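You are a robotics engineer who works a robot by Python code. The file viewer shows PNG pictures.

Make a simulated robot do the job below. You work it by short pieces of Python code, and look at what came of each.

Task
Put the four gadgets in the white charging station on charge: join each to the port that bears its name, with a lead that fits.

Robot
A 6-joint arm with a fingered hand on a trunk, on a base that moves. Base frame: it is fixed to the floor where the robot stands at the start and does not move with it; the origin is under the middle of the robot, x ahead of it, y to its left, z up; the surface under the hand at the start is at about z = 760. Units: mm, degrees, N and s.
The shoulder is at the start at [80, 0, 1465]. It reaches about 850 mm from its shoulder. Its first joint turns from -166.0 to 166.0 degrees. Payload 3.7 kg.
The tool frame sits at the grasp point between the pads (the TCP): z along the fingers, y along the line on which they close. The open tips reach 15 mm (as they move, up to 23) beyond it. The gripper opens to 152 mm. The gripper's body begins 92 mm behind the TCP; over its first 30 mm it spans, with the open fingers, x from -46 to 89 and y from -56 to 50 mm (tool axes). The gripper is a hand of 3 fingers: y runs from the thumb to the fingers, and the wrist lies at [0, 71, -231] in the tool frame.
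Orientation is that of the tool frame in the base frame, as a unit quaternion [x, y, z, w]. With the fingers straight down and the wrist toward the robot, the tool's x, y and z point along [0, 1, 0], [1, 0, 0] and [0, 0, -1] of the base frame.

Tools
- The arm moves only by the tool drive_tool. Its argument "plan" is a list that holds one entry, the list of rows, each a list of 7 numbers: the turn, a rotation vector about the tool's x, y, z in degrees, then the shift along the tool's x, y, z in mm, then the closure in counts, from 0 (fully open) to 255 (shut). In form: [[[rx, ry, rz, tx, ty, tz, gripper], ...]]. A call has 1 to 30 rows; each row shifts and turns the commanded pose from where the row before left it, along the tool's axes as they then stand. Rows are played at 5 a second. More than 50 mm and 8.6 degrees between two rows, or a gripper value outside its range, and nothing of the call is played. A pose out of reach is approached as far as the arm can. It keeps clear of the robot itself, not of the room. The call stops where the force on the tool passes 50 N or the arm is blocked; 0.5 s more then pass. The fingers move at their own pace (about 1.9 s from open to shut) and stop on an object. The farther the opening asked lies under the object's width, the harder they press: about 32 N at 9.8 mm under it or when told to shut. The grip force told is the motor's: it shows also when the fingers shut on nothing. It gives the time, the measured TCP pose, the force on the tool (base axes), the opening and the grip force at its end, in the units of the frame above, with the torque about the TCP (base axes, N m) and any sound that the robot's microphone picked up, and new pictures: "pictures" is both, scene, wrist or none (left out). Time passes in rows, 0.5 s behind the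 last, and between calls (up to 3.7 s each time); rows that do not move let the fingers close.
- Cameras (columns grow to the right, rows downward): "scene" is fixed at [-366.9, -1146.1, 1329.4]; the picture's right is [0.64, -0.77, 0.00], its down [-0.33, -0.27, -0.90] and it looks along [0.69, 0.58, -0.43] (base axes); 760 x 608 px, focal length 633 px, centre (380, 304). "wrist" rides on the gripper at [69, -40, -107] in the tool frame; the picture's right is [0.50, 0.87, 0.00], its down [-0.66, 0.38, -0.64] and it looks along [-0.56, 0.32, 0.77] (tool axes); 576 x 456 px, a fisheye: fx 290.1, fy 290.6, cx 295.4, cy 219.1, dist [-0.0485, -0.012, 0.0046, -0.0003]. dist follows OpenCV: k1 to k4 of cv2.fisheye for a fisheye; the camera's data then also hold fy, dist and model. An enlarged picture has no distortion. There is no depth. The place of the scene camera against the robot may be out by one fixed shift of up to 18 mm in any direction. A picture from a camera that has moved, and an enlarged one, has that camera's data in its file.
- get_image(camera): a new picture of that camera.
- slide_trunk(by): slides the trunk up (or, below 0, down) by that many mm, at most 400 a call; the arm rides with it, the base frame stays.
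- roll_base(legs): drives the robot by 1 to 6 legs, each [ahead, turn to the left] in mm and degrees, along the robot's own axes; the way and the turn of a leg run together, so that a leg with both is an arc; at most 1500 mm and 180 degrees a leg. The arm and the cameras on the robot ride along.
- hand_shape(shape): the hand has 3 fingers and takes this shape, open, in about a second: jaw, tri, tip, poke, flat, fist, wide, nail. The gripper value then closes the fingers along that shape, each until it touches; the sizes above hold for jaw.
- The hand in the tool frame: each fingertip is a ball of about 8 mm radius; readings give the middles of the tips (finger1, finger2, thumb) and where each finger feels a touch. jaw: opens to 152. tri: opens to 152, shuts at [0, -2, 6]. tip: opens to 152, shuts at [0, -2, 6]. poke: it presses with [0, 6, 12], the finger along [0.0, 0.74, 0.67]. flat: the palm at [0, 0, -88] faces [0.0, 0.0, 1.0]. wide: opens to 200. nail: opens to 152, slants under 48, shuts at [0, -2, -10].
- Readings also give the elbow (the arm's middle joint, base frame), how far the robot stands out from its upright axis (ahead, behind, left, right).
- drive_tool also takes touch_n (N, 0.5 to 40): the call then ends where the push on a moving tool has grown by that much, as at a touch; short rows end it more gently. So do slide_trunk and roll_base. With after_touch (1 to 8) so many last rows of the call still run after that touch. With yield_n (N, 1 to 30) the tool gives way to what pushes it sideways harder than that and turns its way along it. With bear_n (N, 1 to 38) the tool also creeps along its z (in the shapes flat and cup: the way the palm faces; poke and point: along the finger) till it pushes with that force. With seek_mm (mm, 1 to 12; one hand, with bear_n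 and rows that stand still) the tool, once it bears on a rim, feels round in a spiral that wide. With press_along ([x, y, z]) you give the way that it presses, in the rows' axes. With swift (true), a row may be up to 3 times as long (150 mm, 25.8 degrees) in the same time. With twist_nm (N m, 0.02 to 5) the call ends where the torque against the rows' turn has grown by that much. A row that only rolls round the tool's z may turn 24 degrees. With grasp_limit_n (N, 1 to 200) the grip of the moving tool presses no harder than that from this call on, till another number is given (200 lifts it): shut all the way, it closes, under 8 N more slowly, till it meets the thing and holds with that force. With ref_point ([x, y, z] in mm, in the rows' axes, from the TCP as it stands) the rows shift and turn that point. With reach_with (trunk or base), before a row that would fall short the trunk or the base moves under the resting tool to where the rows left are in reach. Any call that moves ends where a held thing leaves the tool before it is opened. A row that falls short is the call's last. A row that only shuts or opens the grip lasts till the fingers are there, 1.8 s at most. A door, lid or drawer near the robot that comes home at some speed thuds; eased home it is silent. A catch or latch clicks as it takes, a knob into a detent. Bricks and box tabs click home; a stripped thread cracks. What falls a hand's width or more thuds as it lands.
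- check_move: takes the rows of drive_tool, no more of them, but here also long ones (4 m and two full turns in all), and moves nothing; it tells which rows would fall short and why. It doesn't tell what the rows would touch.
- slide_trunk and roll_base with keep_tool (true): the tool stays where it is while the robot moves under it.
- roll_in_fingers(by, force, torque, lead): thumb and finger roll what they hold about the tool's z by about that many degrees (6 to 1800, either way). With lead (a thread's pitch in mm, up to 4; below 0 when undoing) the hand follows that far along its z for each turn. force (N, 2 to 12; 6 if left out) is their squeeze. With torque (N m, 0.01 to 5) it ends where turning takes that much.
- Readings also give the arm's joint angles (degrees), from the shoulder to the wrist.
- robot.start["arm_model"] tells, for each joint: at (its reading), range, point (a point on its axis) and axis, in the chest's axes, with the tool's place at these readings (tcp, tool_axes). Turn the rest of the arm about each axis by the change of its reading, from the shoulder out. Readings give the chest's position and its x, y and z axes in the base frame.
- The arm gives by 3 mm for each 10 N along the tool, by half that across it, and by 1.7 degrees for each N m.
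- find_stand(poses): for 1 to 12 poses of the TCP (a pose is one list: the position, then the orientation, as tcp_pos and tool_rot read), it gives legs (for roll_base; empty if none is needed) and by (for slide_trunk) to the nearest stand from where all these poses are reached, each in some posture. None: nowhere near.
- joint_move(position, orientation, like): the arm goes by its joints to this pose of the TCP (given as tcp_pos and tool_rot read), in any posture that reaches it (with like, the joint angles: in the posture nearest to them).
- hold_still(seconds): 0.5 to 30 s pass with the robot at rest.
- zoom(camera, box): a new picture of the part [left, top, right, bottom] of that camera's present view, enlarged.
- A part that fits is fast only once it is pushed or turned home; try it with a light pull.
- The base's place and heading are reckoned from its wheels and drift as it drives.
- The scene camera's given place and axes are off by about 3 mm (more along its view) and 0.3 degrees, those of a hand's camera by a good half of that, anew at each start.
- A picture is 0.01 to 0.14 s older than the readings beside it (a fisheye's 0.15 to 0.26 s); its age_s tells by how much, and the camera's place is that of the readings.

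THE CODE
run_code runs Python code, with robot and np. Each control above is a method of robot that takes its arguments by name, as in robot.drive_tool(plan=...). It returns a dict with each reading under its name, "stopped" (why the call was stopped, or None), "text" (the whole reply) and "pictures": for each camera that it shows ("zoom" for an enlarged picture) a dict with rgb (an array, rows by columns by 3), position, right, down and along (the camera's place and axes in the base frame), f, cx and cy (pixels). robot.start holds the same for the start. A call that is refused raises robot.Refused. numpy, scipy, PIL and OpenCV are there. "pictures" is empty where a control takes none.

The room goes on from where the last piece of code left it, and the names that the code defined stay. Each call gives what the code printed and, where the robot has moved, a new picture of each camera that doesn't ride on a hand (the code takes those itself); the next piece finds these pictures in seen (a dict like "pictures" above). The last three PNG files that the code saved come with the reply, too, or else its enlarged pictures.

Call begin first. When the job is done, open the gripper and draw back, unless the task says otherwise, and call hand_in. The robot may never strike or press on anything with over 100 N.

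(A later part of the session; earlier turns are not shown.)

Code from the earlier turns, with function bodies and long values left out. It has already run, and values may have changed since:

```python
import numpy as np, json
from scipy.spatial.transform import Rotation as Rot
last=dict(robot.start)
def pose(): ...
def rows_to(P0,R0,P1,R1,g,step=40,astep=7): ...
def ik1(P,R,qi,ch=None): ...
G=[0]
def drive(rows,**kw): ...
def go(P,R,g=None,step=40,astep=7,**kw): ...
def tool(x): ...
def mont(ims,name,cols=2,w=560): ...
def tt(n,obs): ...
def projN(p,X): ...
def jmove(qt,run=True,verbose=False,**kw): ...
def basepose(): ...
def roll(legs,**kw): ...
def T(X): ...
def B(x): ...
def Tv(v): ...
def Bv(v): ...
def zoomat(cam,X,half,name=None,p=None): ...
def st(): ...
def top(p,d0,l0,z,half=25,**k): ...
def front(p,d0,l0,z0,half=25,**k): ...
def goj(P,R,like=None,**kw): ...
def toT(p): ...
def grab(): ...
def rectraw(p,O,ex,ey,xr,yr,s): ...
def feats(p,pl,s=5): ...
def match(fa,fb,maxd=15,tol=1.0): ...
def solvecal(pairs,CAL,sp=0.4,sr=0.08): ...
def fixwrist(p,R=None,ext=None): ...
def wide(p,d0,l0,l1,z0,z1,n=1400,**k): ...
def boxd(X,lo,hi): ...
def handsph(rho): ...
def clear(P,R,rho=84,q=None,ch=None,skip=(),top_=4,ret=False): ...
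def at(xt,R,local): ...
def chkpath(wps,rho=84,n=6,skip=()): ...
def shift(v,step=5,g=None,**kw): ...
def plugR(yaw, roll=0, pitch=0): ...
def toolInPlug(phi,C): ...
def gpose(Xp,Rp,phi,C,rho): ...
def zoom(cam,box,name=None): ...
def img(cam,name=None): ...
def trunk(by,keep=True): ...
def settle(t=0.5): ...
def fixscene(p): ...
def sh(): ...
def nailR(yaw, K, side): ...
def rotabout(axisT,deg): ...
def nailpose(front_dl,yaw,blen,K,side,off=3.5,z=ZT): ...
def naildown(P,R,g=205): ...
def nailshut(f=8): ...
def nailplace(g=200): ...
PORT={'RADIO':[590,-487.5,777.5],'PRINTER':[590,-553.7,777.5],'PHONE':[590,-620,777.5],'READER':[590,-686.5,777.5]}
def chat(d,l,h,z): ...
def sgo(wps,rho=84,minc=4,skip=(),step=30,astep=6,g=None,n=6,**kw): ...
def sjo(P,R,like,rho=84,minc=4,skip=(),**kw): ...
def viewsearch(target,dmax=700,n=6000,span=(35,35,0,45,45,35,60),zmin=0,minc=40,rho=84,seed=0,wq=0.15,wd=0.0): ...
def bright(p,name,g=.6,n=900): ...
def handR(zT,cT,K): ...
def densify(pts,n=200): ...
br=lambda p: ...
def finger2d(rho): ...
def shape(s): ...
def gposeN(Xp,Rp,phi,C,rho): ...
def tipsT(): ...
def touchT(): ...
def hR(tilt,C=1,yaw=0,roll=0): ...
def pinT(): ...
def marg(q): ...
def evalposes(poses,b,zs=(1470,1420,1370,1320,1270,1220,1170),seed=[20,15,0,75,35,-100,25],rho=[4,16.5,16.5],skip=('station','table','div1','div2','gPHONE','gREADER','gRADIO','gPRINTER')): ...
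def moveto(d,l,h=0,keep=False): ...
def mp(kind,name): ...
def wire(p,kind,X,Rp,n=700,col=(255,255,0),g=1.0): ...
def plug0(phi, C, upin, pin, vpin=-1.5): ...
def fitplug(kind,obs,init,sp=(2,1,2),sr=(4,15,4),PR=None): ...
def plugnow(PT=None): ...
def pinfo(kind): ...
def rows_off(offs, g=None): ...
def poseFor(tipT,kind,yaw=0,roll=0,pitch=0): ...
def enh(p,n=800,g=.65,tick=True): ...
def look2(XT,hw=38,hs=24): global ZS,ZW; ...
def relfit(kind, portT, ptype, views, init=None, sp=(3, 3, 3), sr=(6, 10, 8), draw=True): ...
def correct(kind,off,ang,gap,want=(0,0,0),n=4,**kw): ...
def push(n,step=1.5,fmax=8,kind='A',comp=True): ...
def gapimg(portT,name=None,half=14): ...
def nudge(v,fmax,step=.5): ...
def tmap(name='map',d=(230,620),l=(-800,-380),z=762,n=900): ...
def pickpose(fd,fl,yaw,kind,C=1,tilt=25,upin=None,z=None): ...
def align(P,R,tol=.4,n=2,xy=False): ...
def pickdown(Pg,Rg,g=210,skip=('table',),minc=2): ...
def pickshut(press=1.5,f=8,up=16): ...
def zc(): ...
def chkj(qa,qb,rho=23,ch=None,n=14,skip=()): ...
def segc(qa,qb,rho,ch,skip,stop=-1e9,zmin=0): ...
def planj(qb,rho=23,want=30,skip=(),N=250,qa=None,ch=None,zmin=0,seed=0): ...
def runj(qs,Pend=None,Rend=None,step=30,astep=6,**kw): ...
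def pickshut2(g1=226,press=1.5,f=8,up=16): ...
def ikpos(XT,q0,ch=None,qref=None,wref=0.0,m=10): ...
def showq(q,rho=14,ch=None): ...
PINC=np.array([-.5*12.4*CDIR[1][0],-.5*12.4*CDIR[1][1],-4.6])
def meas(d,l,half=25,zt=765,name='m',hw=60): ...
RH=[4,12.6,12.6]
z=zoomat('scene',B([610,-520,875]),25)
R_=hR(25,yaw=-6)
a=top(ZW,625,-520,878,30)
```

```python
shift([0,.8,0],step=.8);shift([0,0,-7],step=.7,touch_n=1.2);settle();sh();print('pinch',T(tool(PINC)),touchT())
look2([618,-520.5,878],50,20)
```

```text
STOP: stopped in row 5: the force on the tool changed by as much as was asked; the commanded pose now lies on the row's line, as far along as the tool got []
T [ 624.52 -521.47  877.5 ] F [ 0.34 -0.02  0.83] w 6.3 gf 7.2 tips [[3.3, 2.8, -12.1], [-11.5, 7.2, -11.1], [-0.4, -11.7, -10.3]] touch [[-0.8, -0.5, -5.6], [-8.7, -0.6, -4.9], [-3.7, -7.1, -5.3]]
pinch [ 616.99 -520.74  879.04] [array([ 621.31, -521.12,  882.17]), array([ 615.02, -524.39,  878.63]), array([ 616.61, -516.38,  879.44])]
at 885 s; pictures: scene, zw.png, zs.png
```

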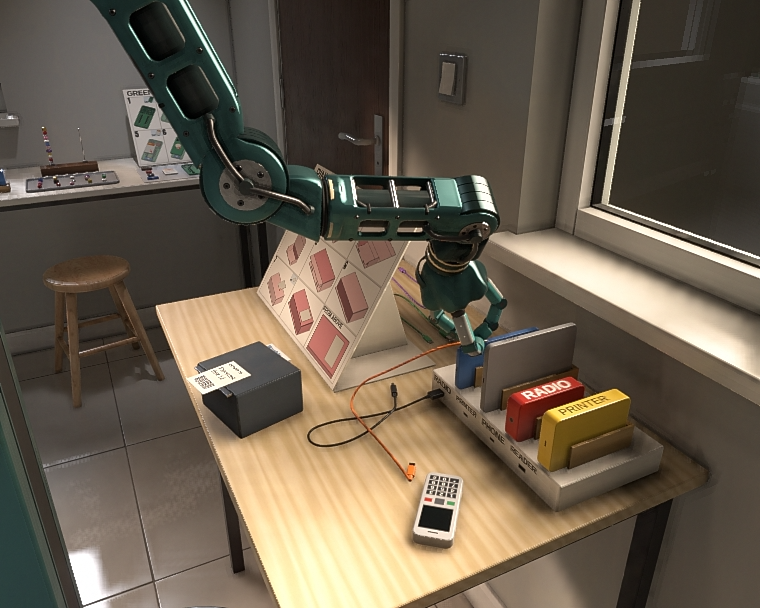

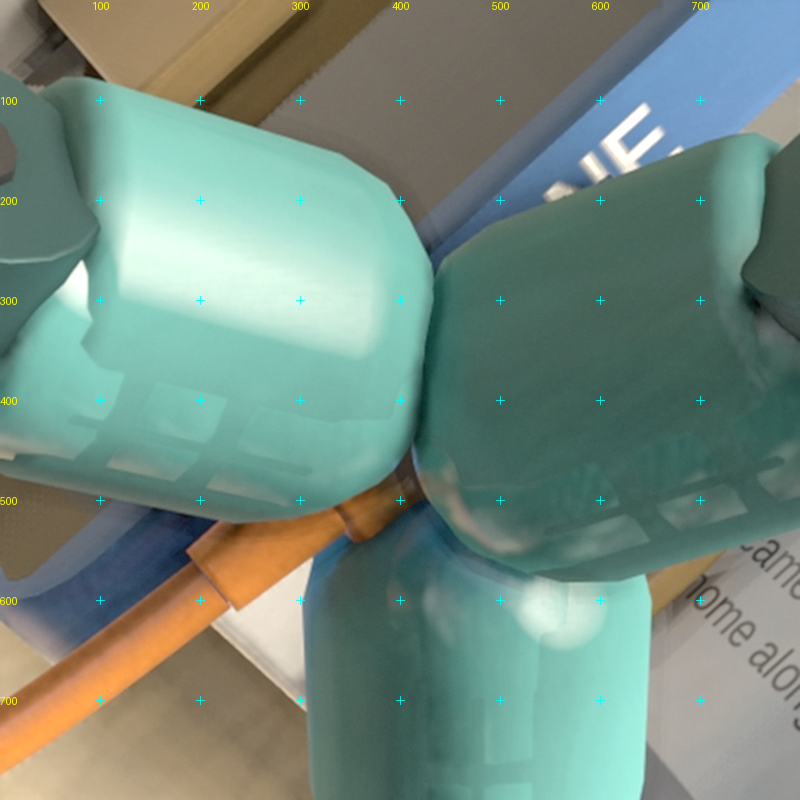

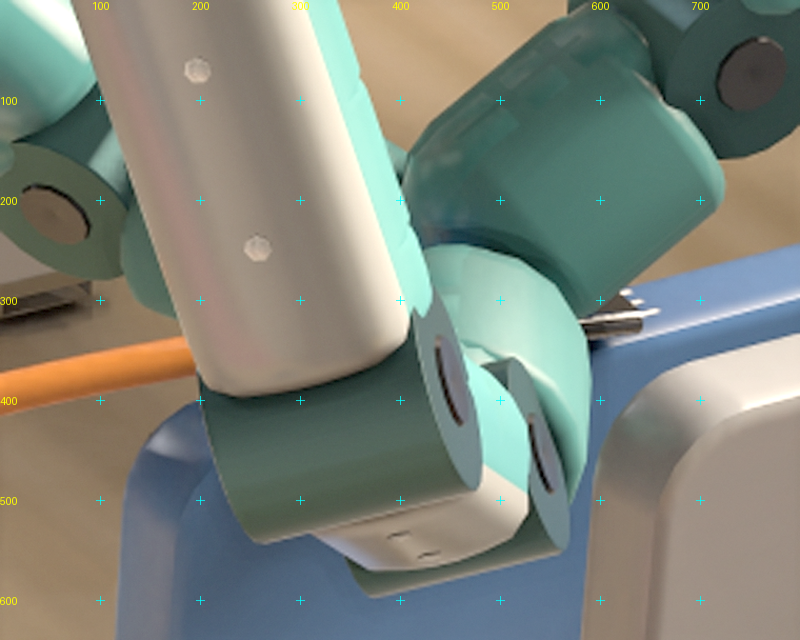

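```python
bx=[445,310,565,406]
a=zoom('scene',bx);shift([0,0,6],step=1);settle(1);b=zoom('scene',bx);sh()
mont([enh(a),enh(b)],'m',w=750)
```

```text
T [ 624.38 -521.64  881.3 ] F [-0.05 -0.02 -0.23] w 6.2 gf 6.9 tips [[5.6, 2.9, -12.2], [-11.5, 7.2, -11.1], [-0.4, -11.7, -10.3]] touch [[-1.4, 0.0, -6.2], [-9.3, -0.4, -4.7], [-4.1, -7.2, -4.3]]
at 887 s; pictures: scene, m.png
```

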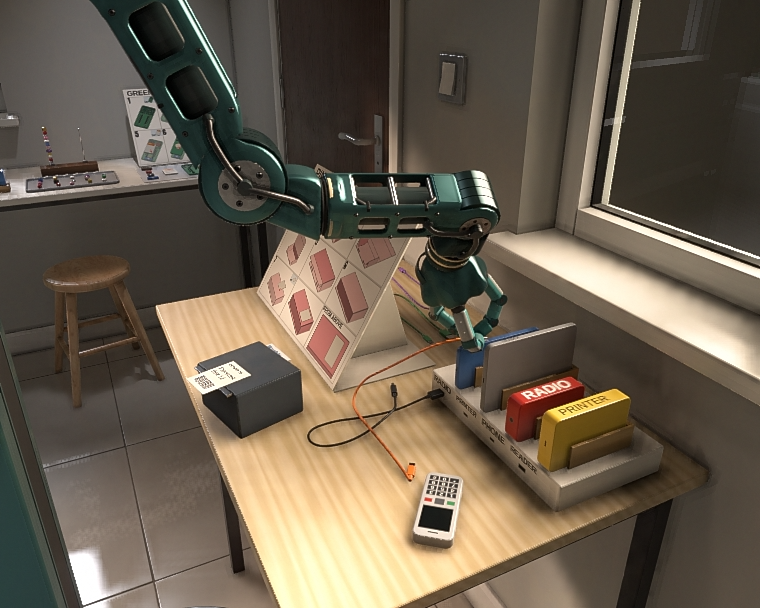

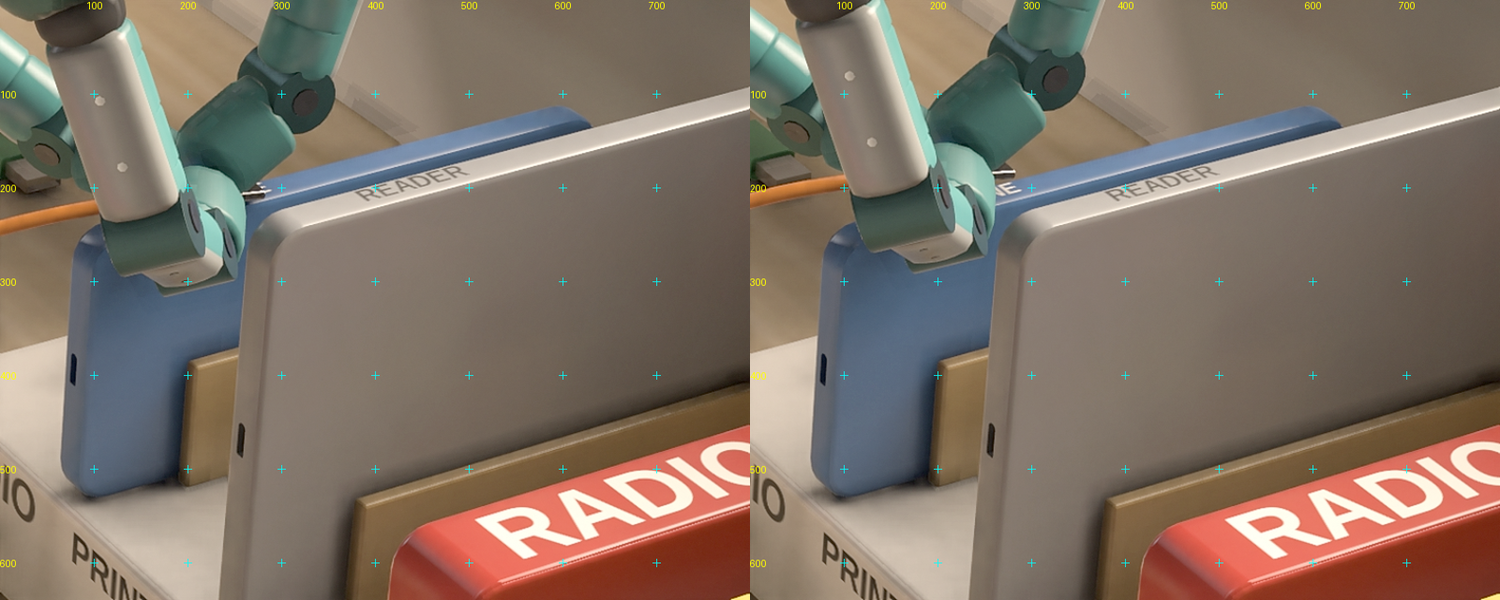

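```python
def rot_pin(axisT,deg,dv=(0,0,0),pin=None,n=2,**kw):
    P,R=pose();X=P+R@(PINC if pin is None else pin);M=Rot.from_rotvec(np.radians(deg)*Bv(axisT)/np.linalg.norm(axisT)).as_matrix()
    R2=M@R;P2=X+Bv(dv)+M@(P-X)
    return drive(rows_to(P,R,P2,R2,G[0],step=3,astep=abs(deg)/n+.01),**kw)
def ridge(total,yaw,stp=5,f0=1.8,pin=None):
    ax=np.array([np.sin(np.radians(yaw)),-np.cos(np.radians(yaw)),0])
    for i in range(int(round(total/stp))):
        F=Tv(last['mean force']);dz=np.clip((F[2]-f0)*.35,-.7,1.0);dl=np.clip(F[1]*.3,-.5,.5)*(abs(F[1])>.7)
        rot_pin(ax,stp,[0,dl,dz],pin);settle();F=Tv(last['mean force'])
        print(round(np.degrees(np.arccos(-pose()[1][2,2]))),T(tool(PINC)),'F',F,last['grip_width'],last['grip_force'],last.get('touch'))
        if np.linalg.norm(F)>7: print('too much');break
shift([0,0,-9],step=.7,touch_n=1.5);settle();sh()
ridge(20,-6)
look2([618,-520.5,878],50,20)
```

```text
STOP: stopped in row 12: the force on the tool changed by as much as was asked; the commanded pose now lies on the row's line, as far along as the tool got []
T [ 623.31 -521.46  876.2 ] F [ 0.51 -0.29  0.43] w 6.3 gf 7.1 tips [[3.9, 2.6, -12.2], [-11.5, 7.2, -11.1], [-0.4, -11.7, -10.3]] touch [[-1.1, 0.8, -5.7], [-8.9, 0.1, -5.3], [-3.8, -6.7, -4.9]]
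30 [ 615.47 -520.46  877.48] F [-0.15 -0.14  0.03] 6.2 6.8 [[-0.9, -0.2, -5.7], [-9.3, 0.2, -4.8], [-4.0, -6.7, -4.7]]
35 [ 616.75 -520.76  875.7 ] F [-0.15 -0.08  0.59] 6.3 7.2 [[-0.6, -0.3, -5.9], [-9.1, -0.1, -5.0], [-4.5, -7.2, -4.3]]
40 [ 616.51 -520.41  876.71] F [ 0.04 -0.07  1.88] 6.7 8.9 [[0.6, -0.3, -5.3], [-7.7, 1.0, -5.3], [-3.5, -6.4, -6.0]]
45 [ 614.79 -521.51  877.84] F [0.31 0.11 0.8 ] 6.6 7.1 [[-0.4, 0.6, -5.5], [-7.8, 1.2, -6.2], [-2.9, -7.8, -6.3]]
at 897 s; pictures: scene, zw.png, zs.png
```

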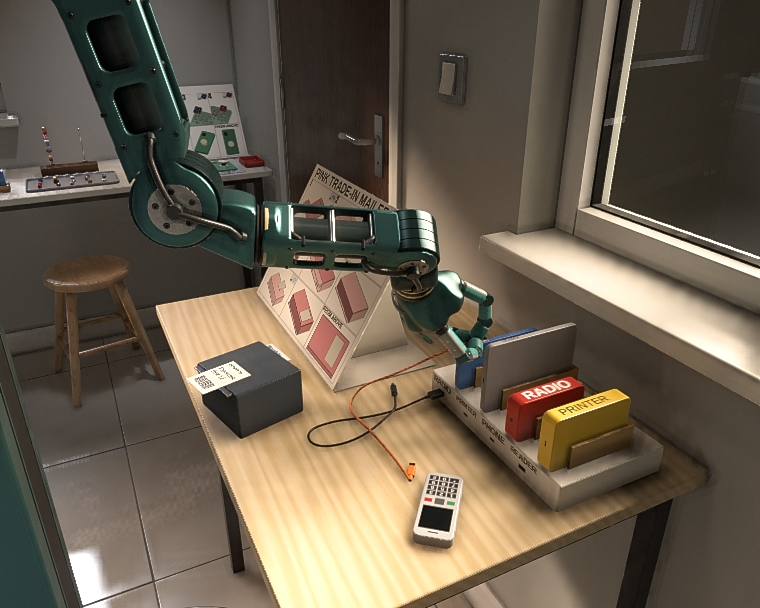

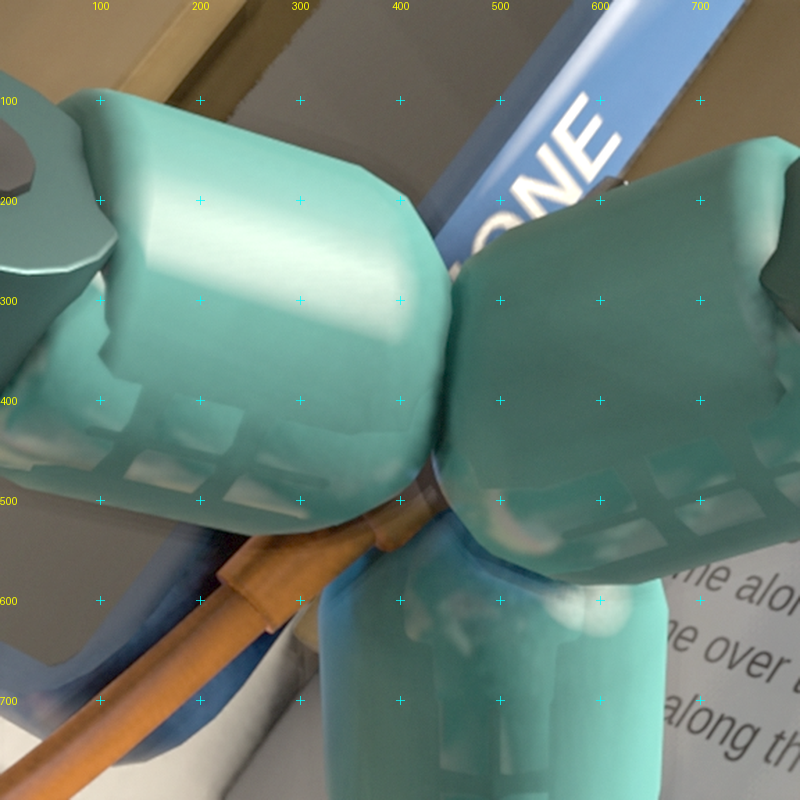

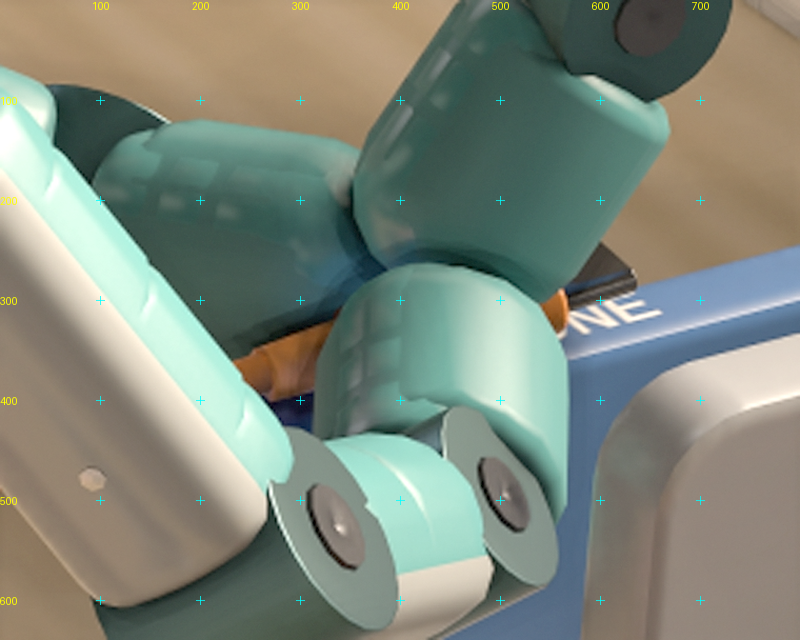

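```python
ridge(20,-6)
a=zoomat('scene',B([618,-520.5,878]),20)
shift([-4,0,12],step=2);settle();sh()
look2(T(tool(PINC))+[4,0,0],50,20);enh(a).save('a.png')
```

```text
50 [ 615.03 -521.02  877.57] F [ 0.66 -0.34  3.39] 6.4 9.9 [[0.8, -0.8, -5.6], [-8.5, 1.6, -7.2], [-3.5, -7.6, -7.1]]
55 [ 616.17 -520.74  877.54] F [-0.09 -0.24  3.22] 6.4 10.4 [[0.5, -0.9, -5.7], [-8.2, 0.9, -7.8], [-3.1, -6.7, -7.2]]
60 [ 615.75 -521.5   876.8 ] F [-0.15  0.02  3.73] 6.5 9.9 [[-0.1, -1.0, -6.0], [-8.8, 1.4, -7.0], [-2.1, -7.1, -7.1]]
65 [ 617.22 -522.21  878.22] F [-0.09  0.08  3.49] 6.5 10.5 [[0.4, -1.1, -7.1], [-7.9, 0.8, -6.8], [-2.8, -7.2, -7.1]]
T [ 619.61 -522.23  892.5 ] F [0.   0.54 0.18] w 6.5 gf 6.9 tips [[5.1, 1.5, -10.6], [-11.2, 5.8, -11.0], [0.2, -12.0, -11.2]] touch [[0.6, -0.1, -7.4], [-8.1, 1.5, -7.3], [-3.4, -7.4, -6.0]]
at 905 s; pictures: scene, zw.png, zs.png, a.png
```

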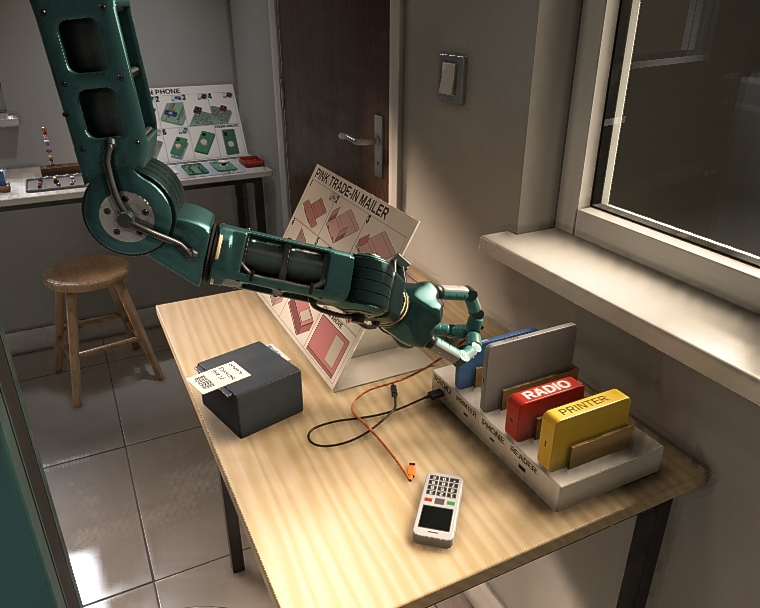

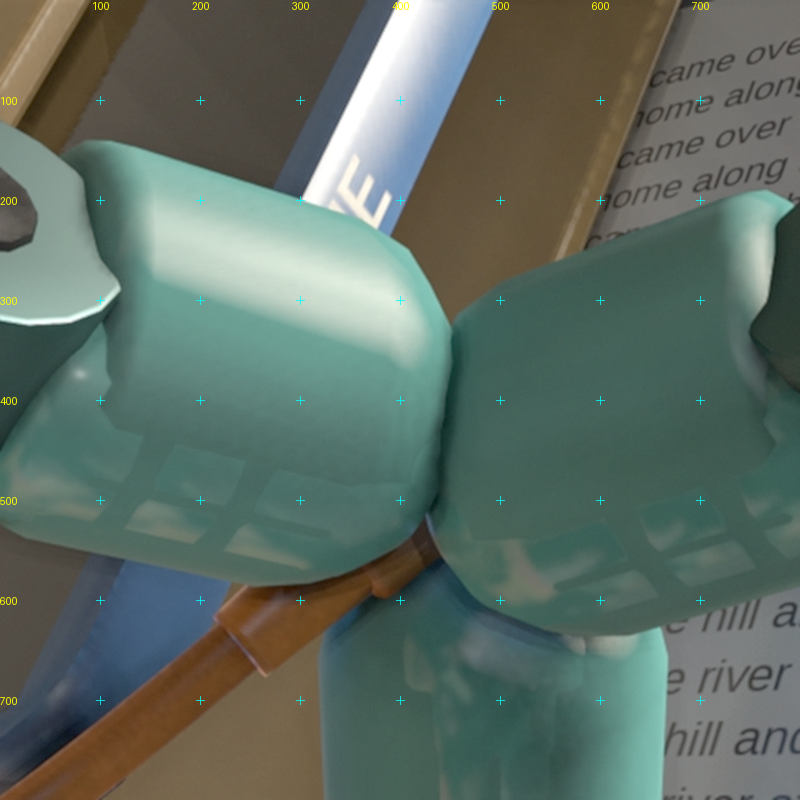

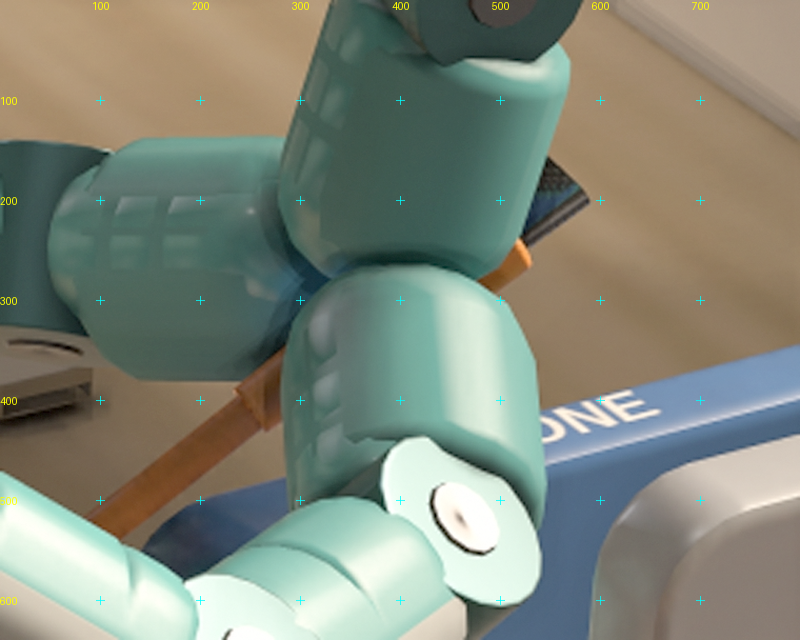

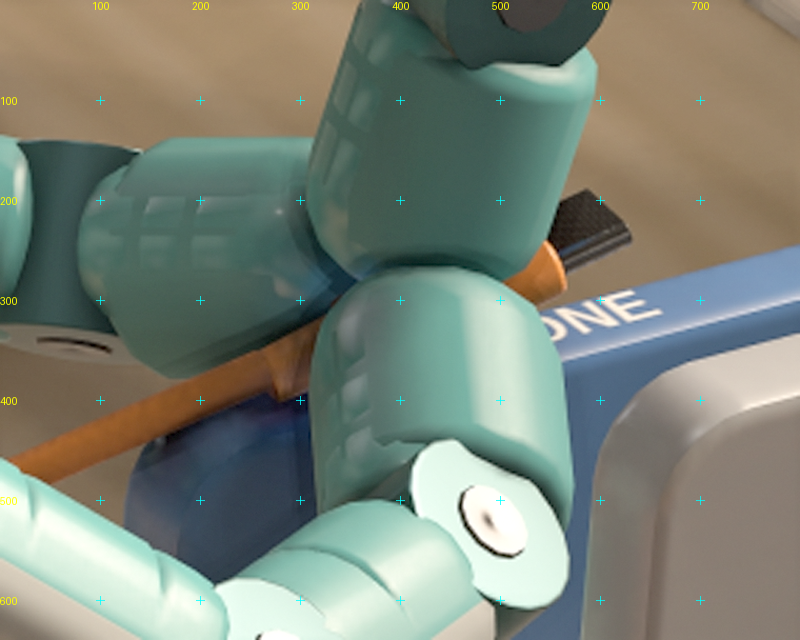

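```python
R_=hR(68,yaw=-5);go(at([621,-520.8,886],R_,PINC),R_,step=4,astep=2)
drive([[0,0,0,0,0,0,255]]*2,grasp_limit_n=3);settle();sh()
shift([0,0,-9],step=.8,touch_n=1.5);settle();sh()
for i in range(7):
    r=shift([0,0,-1],step=.5);settle();F=Tv(last['mean force'])
    print(T(tool(PINC)),'F',F,last['grip_width'],last['grip_force'],last['fingertips'],last.get('touch'))
    if F[2]>4.5: break
look2([622,-520.5,878],50,20)
```

```text
T [ 627.01 -520.91  890.9 ] F [-0.21 -0.31  0.36] w 6.3 gf 3.3 tips [[5.1, 3.0, -11.0], [-11.2, 6.4, -10.0], [0.4, -12.5, -10.3]] touch [None, [-8.6, 1.0, -6.1], [-3.8, -8.1, -7.1]]
STOP: stopped in row 12: the force on the tool changed by as much as was asked; the commanded pose now lies on the row's line, as far along as the tool got []
T [ 628.23 -520.69  883.2 ] F [0.09 0.09 0.93] w 6.3 gf 2.6 tips [[5.1, 3.0, -11.0], [-11.0, 7.8, -10.4], [0.4, -12.5, -10.3]] touch [None, [-9.7, -0.4, -5.6], [-5.0, -8.3, -6.4]]
[ 621.66 -520.16  878.87] F [0.66 0.05 2.73] 6.3 3.2 [[5.1, 3.0, -11.0], [-11.0, 7.8, -10.4], [0.4, -12.5, -10.3]] [None, [-9.9, -0.1, -6.2], [-5.3, -7.8, -7.1]]
[ 621.67 -519.94  877.37] F [0.13 0.23 4.45] 6.6 2.9 [[5.1, 3.0, -11.0], [-11.0, 7.8, -10.4], [0.4, -12.5, -10.3]] [None, [-10.1, 1.8, -8.4], [-3.7, -7.9, -8.3]]
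[ 621.85 -520.08  877.07] F [0.14 0.12 5.08] 6.7 3.1 [[5.1, 3.0, -11.0], [-11.0, 7.8, -10.4], [0.4, -12.5, -10.3]] [None, [-9.8, 0.7, -7.4], [-5.0, -8.1, -9.3]]
at 915 s; pictures: scene, zw.png, zs.png
```

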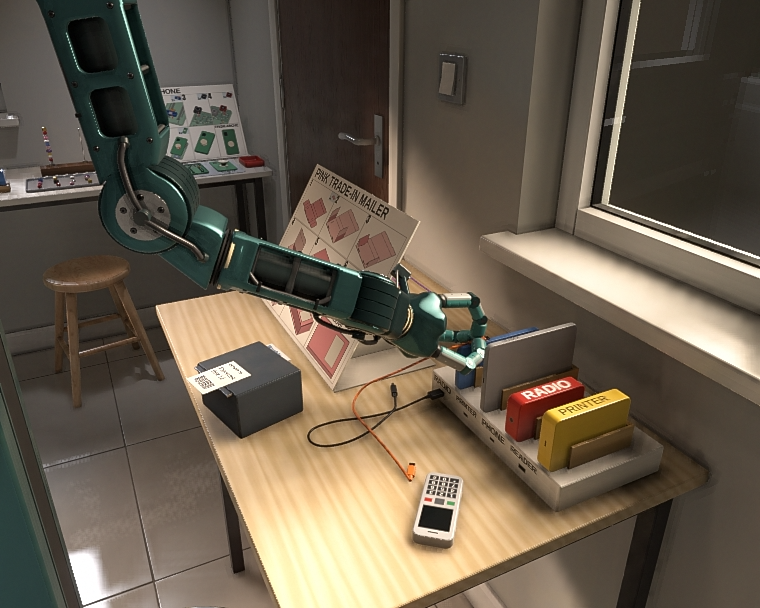

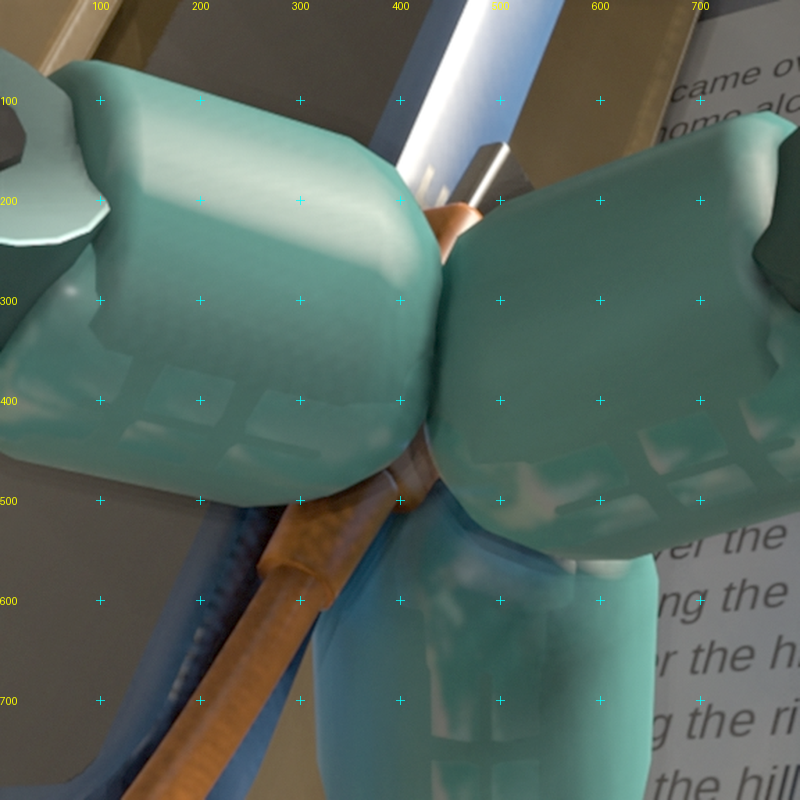

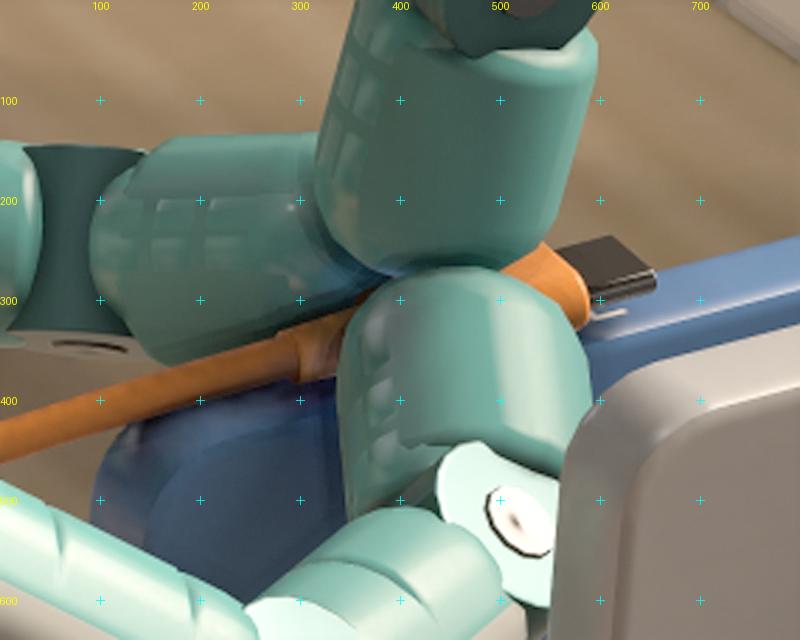

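```python
shift([0,0,14],step=2);settle();sh()
XT=T(tool(PINC))+[4,0,0];ims=[]
for f in (3,6,10):
    drive([[0,0,0,0,0,0,255]]*3,grasp_limit_n=f);settle();sh()
    ims+=[enh(zoomat('wrist',B(XT),50)),enh(zoomat('scene',B(XT),20))]
    if f==6: break
mont(ims,'m',w=600)
```

```text
T [ 628.65 -522.14  893.6 ] F [ 0.19  0.61 -0.19] w 5.9 gf 3.4 tips [[4.0, 3.0, -10.8], [-10.6, 6.2, -10.0], [0.4, -12.5, -10.3]] touch [None, [-9.3, -0.5, -7.1], [-4.6, -7.7, -5.6]]
T [ 628.79 -522.2   893.6 ] F [ 0.36  0.13 -0.18] w 5.9 gf 3.3 tips [[4.0, 3.0, -10.8], [-10.6, 6.2, -10.0], [0.4, -12.5, -10.3]] touch [None, [-9.2, -0.4, -7.2], [-3.9, -7.8, -5.4]]
T [ 628.75 -522.1   893.6 ] F [-0.31 -0.3   0.04] w 5.5 gf 3.1 tips [[5.1, 3.0, -10.9], [-10.6, 6.2, -10.0], [0.4, -12.5, -10.3]] touch [None, [-9.9, 0.7, -6.8], [-4.4, -7.9, -5.9]]
at 920 s; pictures: scene, m.png
```

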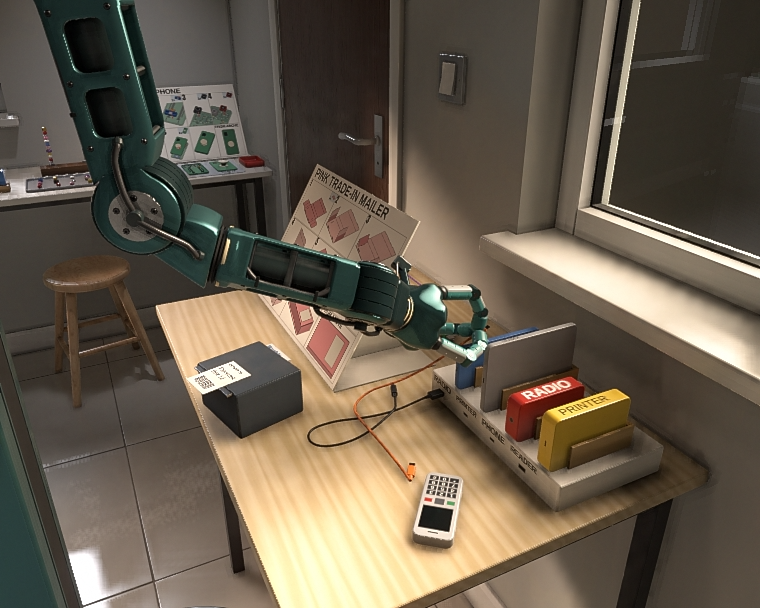

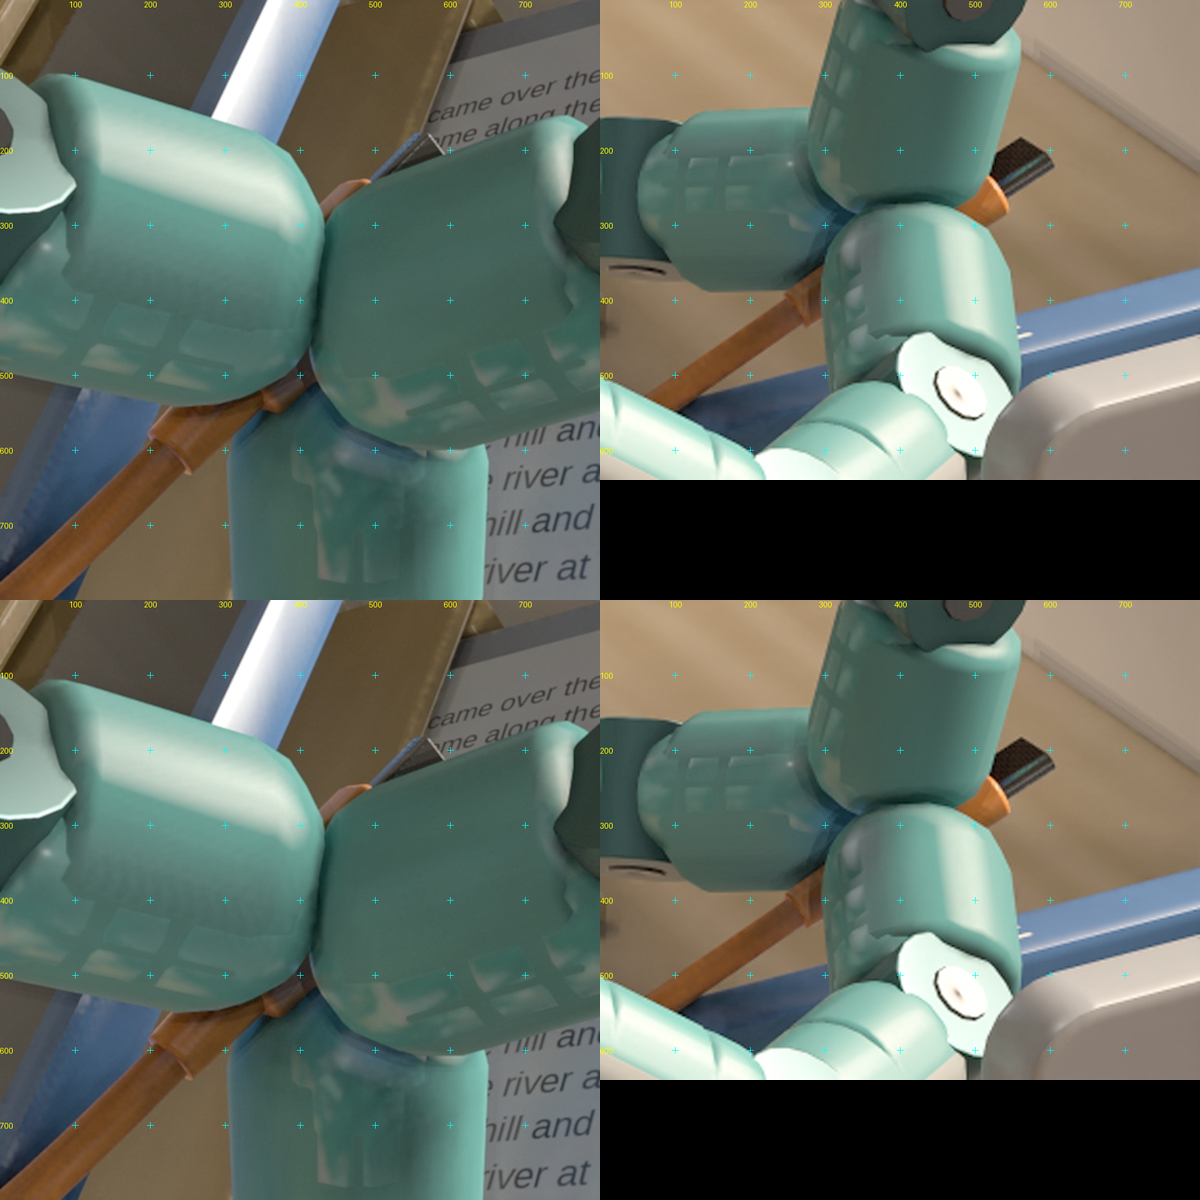

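```python
drive([[0,0,0,0,0,0,255]]*2,grasp_limit_n=10)
Ra=hR(62,yaw=-3);R_=hR(50)
sgo([(at([545,-530,890],Ra,PINC),Ra),(at([535,-553.7,800],R_,PINC),R_),(at([555,-553.7,777.5],R_,PINC),R_)],rho=RH,step=10,astep=3,minc=1)
align(at([555,-553.7,777.5],R_,PINC),R_);sh();st()
look2([578,-553.7,777.5],45,22)
```

```text
worst ((5.6, 'gPHONE', 'f3.0.0.0'), array([ 603.09, -524.88,  893.5 ])) ikerr 0.0 q [ 31.54   7.86   0.    45.01  49.97 -61.54 -14.88]
T [ 561.57 -553.65  778.9 ] F [-0.   -0.04  0.21] w 4.7 gf 7.0 tips [[4.0, 1.7, -11.8], [-10.6, 6.2, -10.0], [0.4, -12.5, -10.3]] touch [None, [-7.5, 0.1, -5.7], [-4.4, -7.0, -4.9]]
T [ 561.57 -553.65  778.9 ] zdir [ 0.77  0.   -0.64] ydir [ 0.32 -0.87  0.38] F [-0.04  0.09  0.2 ] w 4.7 gf 7.0 q [31.3, 7.5, 0.0, 45.6, 50.0, -61.5, -14.6]
at 928 s; pictures: scene, zw.png, zs.png
```

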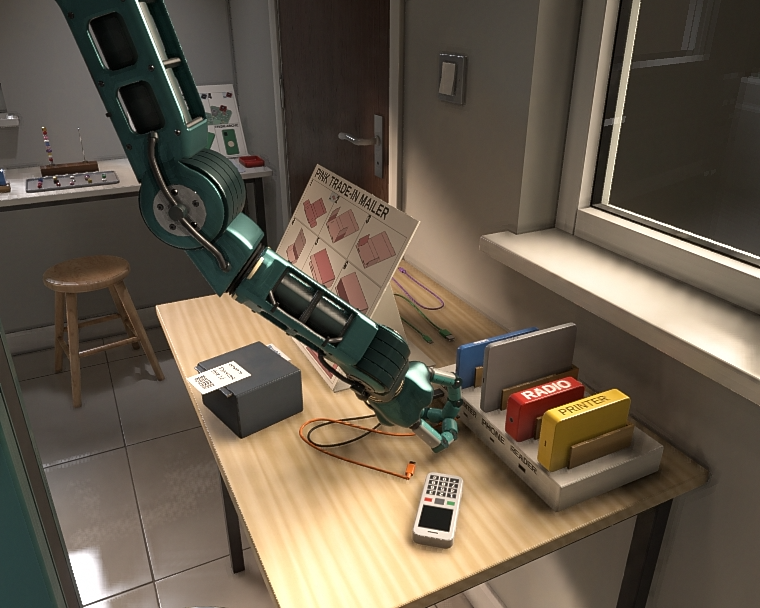

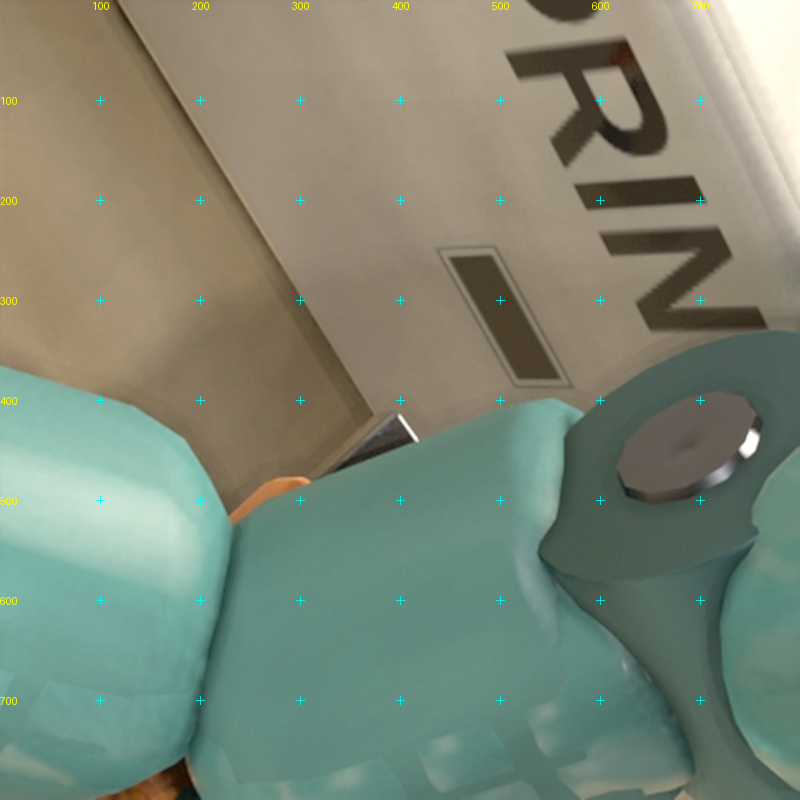

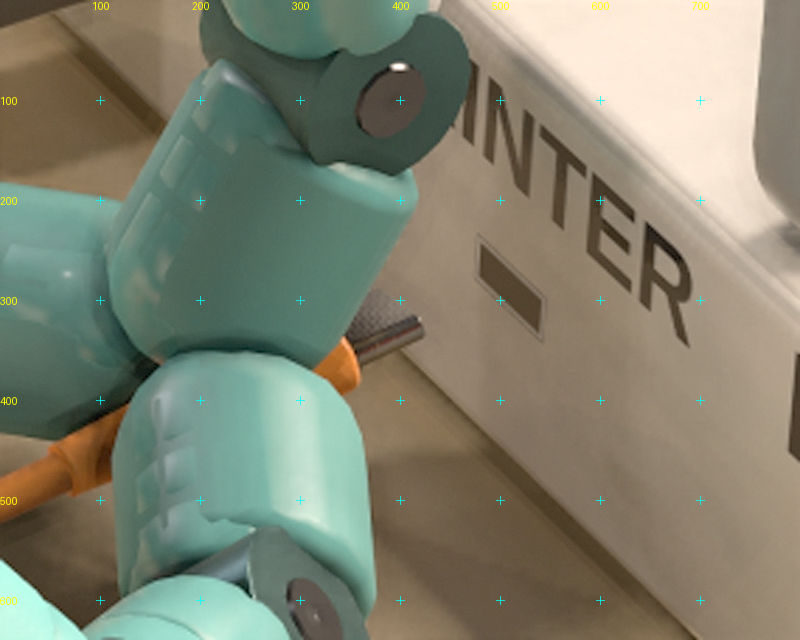

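```python
PLG=plug0(38,1,-15,PINC,0.5)
PLG,off,ang=relfit('C',PORT['PRINTER'],'C',[(ZW,dict(tl=(490,255),bl=(447,256),tr=(560,379),br=(517,378)),{'tip_tl':(399,414),'L_bl':(320,471)}),
 (ZS,dict(tl=(479,241),bl=(478,273),tr=(542,301),br=(541,333)),{'tip_tl':(376,289),'tip_tr':(420,317),'tip_br':(423,335),'sb_br':(360,365),'relief':(62,470)})])
print('phi',np.degrees(np.arcsin(PLG[1][2,0])),'tip centres in plug frame',[(PLG[1].T@(np.array(t)-PLG[0])).round(1) for t in last['fingertips']])
```

```text
tip-port [-12.38  -1.13   2.02] yaw,pitch,roll [ -4.44  13.45 -17.84] maxres 4.6 camoff [array([ 1.43,  1.81, -0.95]), array([ 0.52,  0.39, -0.26])]
phi 36.39425692773528 tip centres in plug frame [array([-12.8,  -4.7,  14.4]), array([-19.2, -13.3,   3.4]), array([-20.8,   7.1,  10.8])]
at 928 s; pictures: m.png
```

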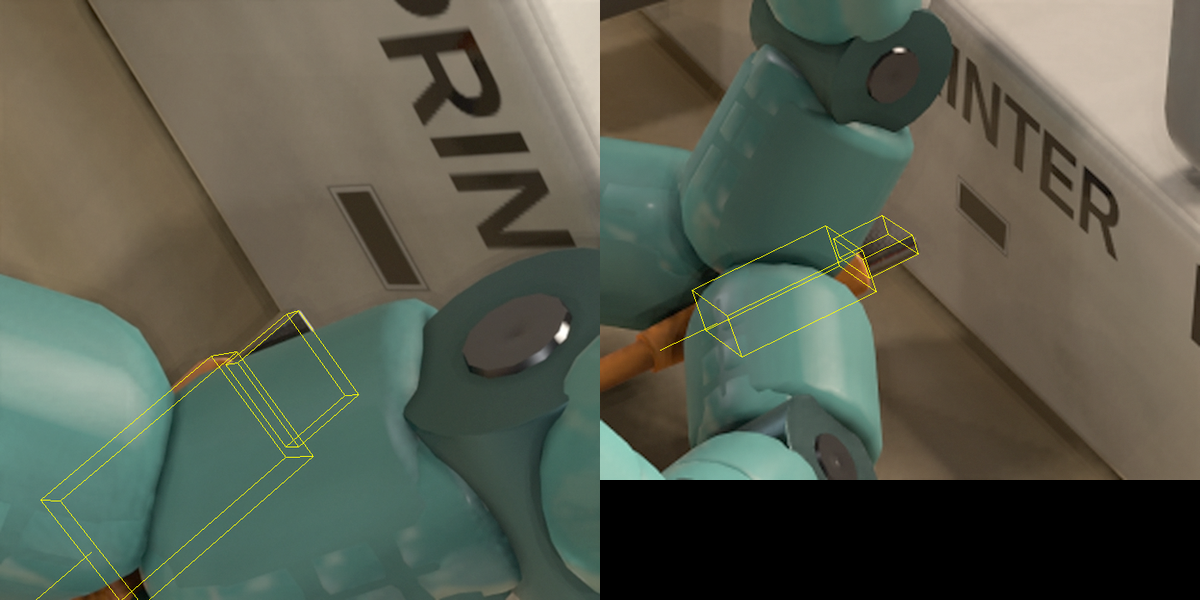

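```python
R_=hR(28)
sgo([(at([535,-553.7,778],hR(45),PINC),hR(45)),(at([525,-556,772],R_,PINC),R_)],rho=RH,step=8,astep=3,minc=1,skip=('table',))
shift([0,0,-12],step=1,touch_n=1.2);settle();sh()
G[0]=212;drive([[0,0,0,0,0,0,212]]*4,grasp_limit_n=5);settle()
shift([0,0,25],step=10,touch_n=3);settle()
z=meas(535,-556)
```

```text
worst ((19.6, 'station', 'f1.0.1.0'), array([ 558.41, -553.66,  778.94])) ikerr 0.0 q [ 27.45  10.42   0.    51.69  32.99 -77.08  12.56]
STOP: stopped in row 10: the force on the tool changed by as much as was asked; the commanded pose now lies on the row's line, as far along as the tool got []
T [ 534.38 -555.03  763.2 ] F [-0.06 -0.03  0.36] w 4.2 gf 6.5 tips [[4.0, 1.7, -11.8], [-9.7, 5.8, -9.7], [0.4, -12.5, -10.3]] touch [[-1.9, -1.6, -7.9], [-8.8, 1.5, -6.7], [-2.9, -7.3, -5.1]]
at 939 s; pictures: scene, m.png
```

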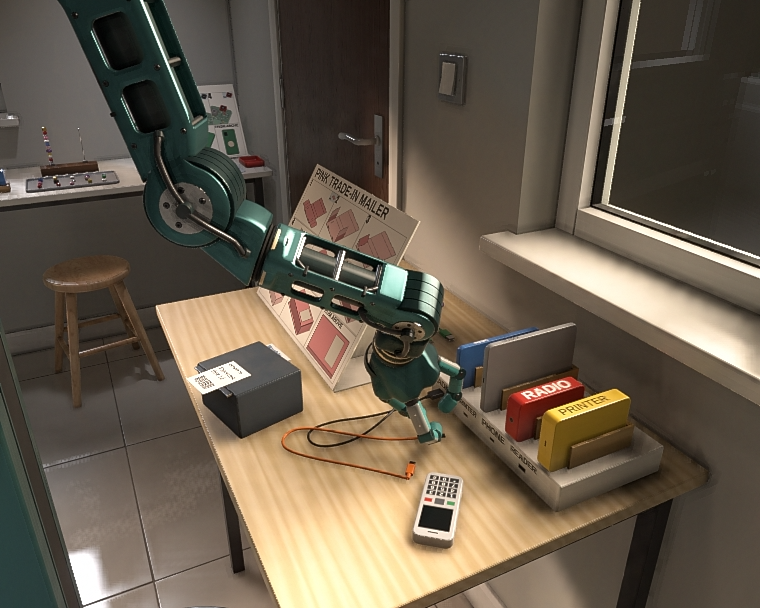

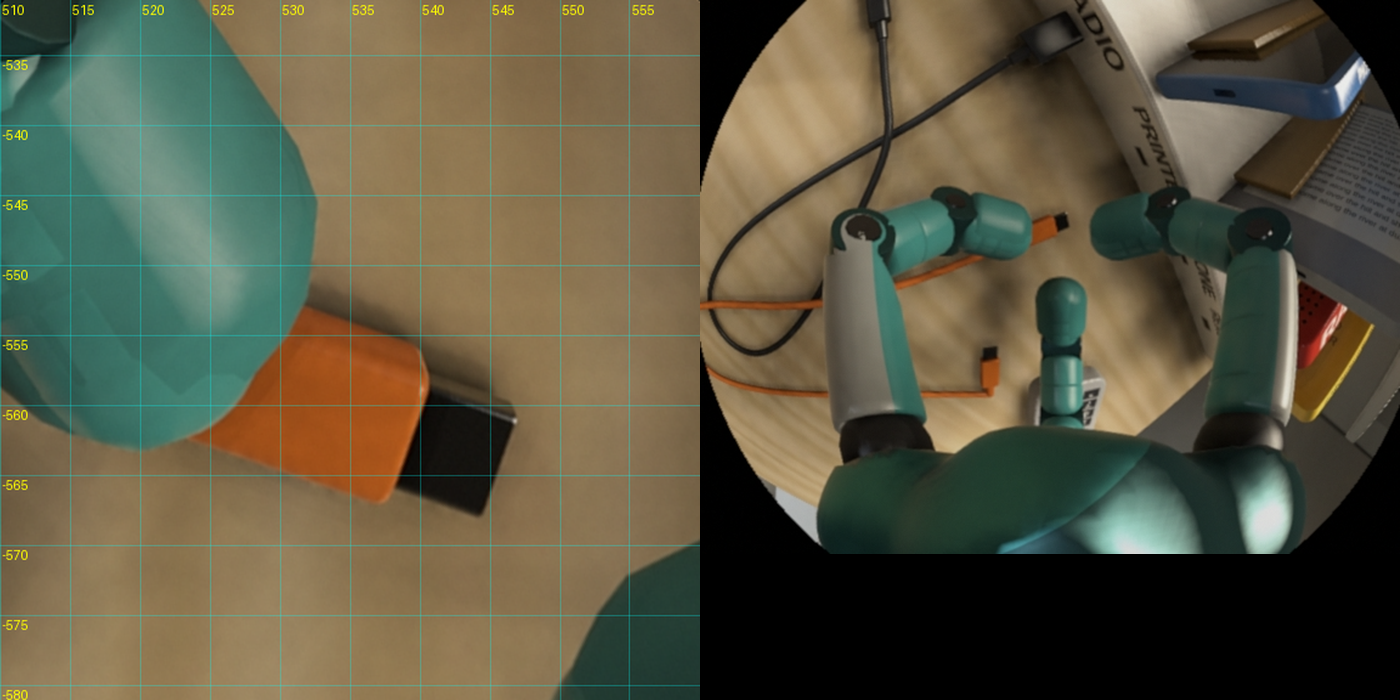

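```python
def pickdown(Pg,Rg,g=214,skip=('table',),minc=2):
    G[0]=g;drive([[0,0,0,0,0,0,g]]*2,grasp_limit_n=5)
    sgo([(Pg+[0,0,14],Rg)],rho=22,step=15,skip=skip,minc=minc);go(Pg+[0,0,8],Rg,step=3);align(Pg+[0,0,8],Rg,xy=True,n=2,tol=.6)
    shift([0,0,-16],step=1.2,touch_n=2);settle();sh();print('err',Tv(pose()[0]-Pg))
    return zoomat('wrist',tool([0,0,-5]),70)
Pg,Rg=pickpose(539,-561.6,-18,'C',tilt=20,upin=-10.8)
a=pickdown(Pg,Rg);print(touchT())
b,c=pickshut2(up=14,f=7)
mont([enh(a),enh(b),enh(c),enh(zoomat('scene',tool([0,0,-5]),20))],'m',w=600);print(touchT())
```

```text
worst ((7.1, 'gREADER', 'f1.1.1.0'), array([ 536.3 , -560.72,  774.5 ])) ikerr 0.0 q [ 24.08  11.07   0.    54.06  34.78 -74.71  35.94]
STOP: stopped in row 7: the force on the tool changed by as much as was asked; the commanded pose now lies on the row's line, as far along as the tool got []
T [ 535.68 -562.88  764.2 ] F [ 0.34 -0.47  0.64] w 24.2 gf 0.0 tips [[17.7, 11.1, -9.3], [-17.9, 9.4, -8.8], [0.6, -19.8, -9.5]] touch [None, None, [-5.8, -24.5, -1.3]]
err [-0.62 -2.16  3.7 ]
[None, None, array([ 525.49, -540.35,  759.31])]
STOP: stopped in row 4: the force on the tool changed by as much as was asked; the commanded pose now lies on the row's line, as far along as the tool got []
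T [ 536.61 -562.25  763.2 ] F [-0.02  0.24  0.62] w 17.3 gf 0.1 tips [[14.4, 8.1, -10.1], [-14.4, 8.2, -11.3], [0.5, -17.1, -10.4]] touch [None, None, [-4.5, -19.7, -2.4]]
T [ 537.1  -562.36  760.8 ] F [-0.19 -0.66  2.93] w 8.6 gf 5.3 tips [[6.8, 4.1, -9.6], [-11.4, 6.8, -10.7], [-0.1, -12.7, -11.2]] touch [[1.7, -0.1, -3.6], [-10.3, 0.7, -3.3], [-4.9, -7.8, -5.4]]
T [ 536.27 -562.73  775.2 ] F [-0.13  0.1   0.03] w 8.1 gf 4.8 tips [[6.8, 4.1, -9.6], [-10.8, 6.8, -10.2], [-0.1, -12.7, -11.2]] touch [[2.6, 0.6, -4.1], [-9.1, 0.1, -4.8], [-3.8, -7.4, -6.0]]
[array([ 537.44, -562.26,  779.93]), array([ 526.27, -564.35,  776.99]), array([ 529.44, -555.76,  778.36])]
at 953 s; pictures: scene, m.png
```

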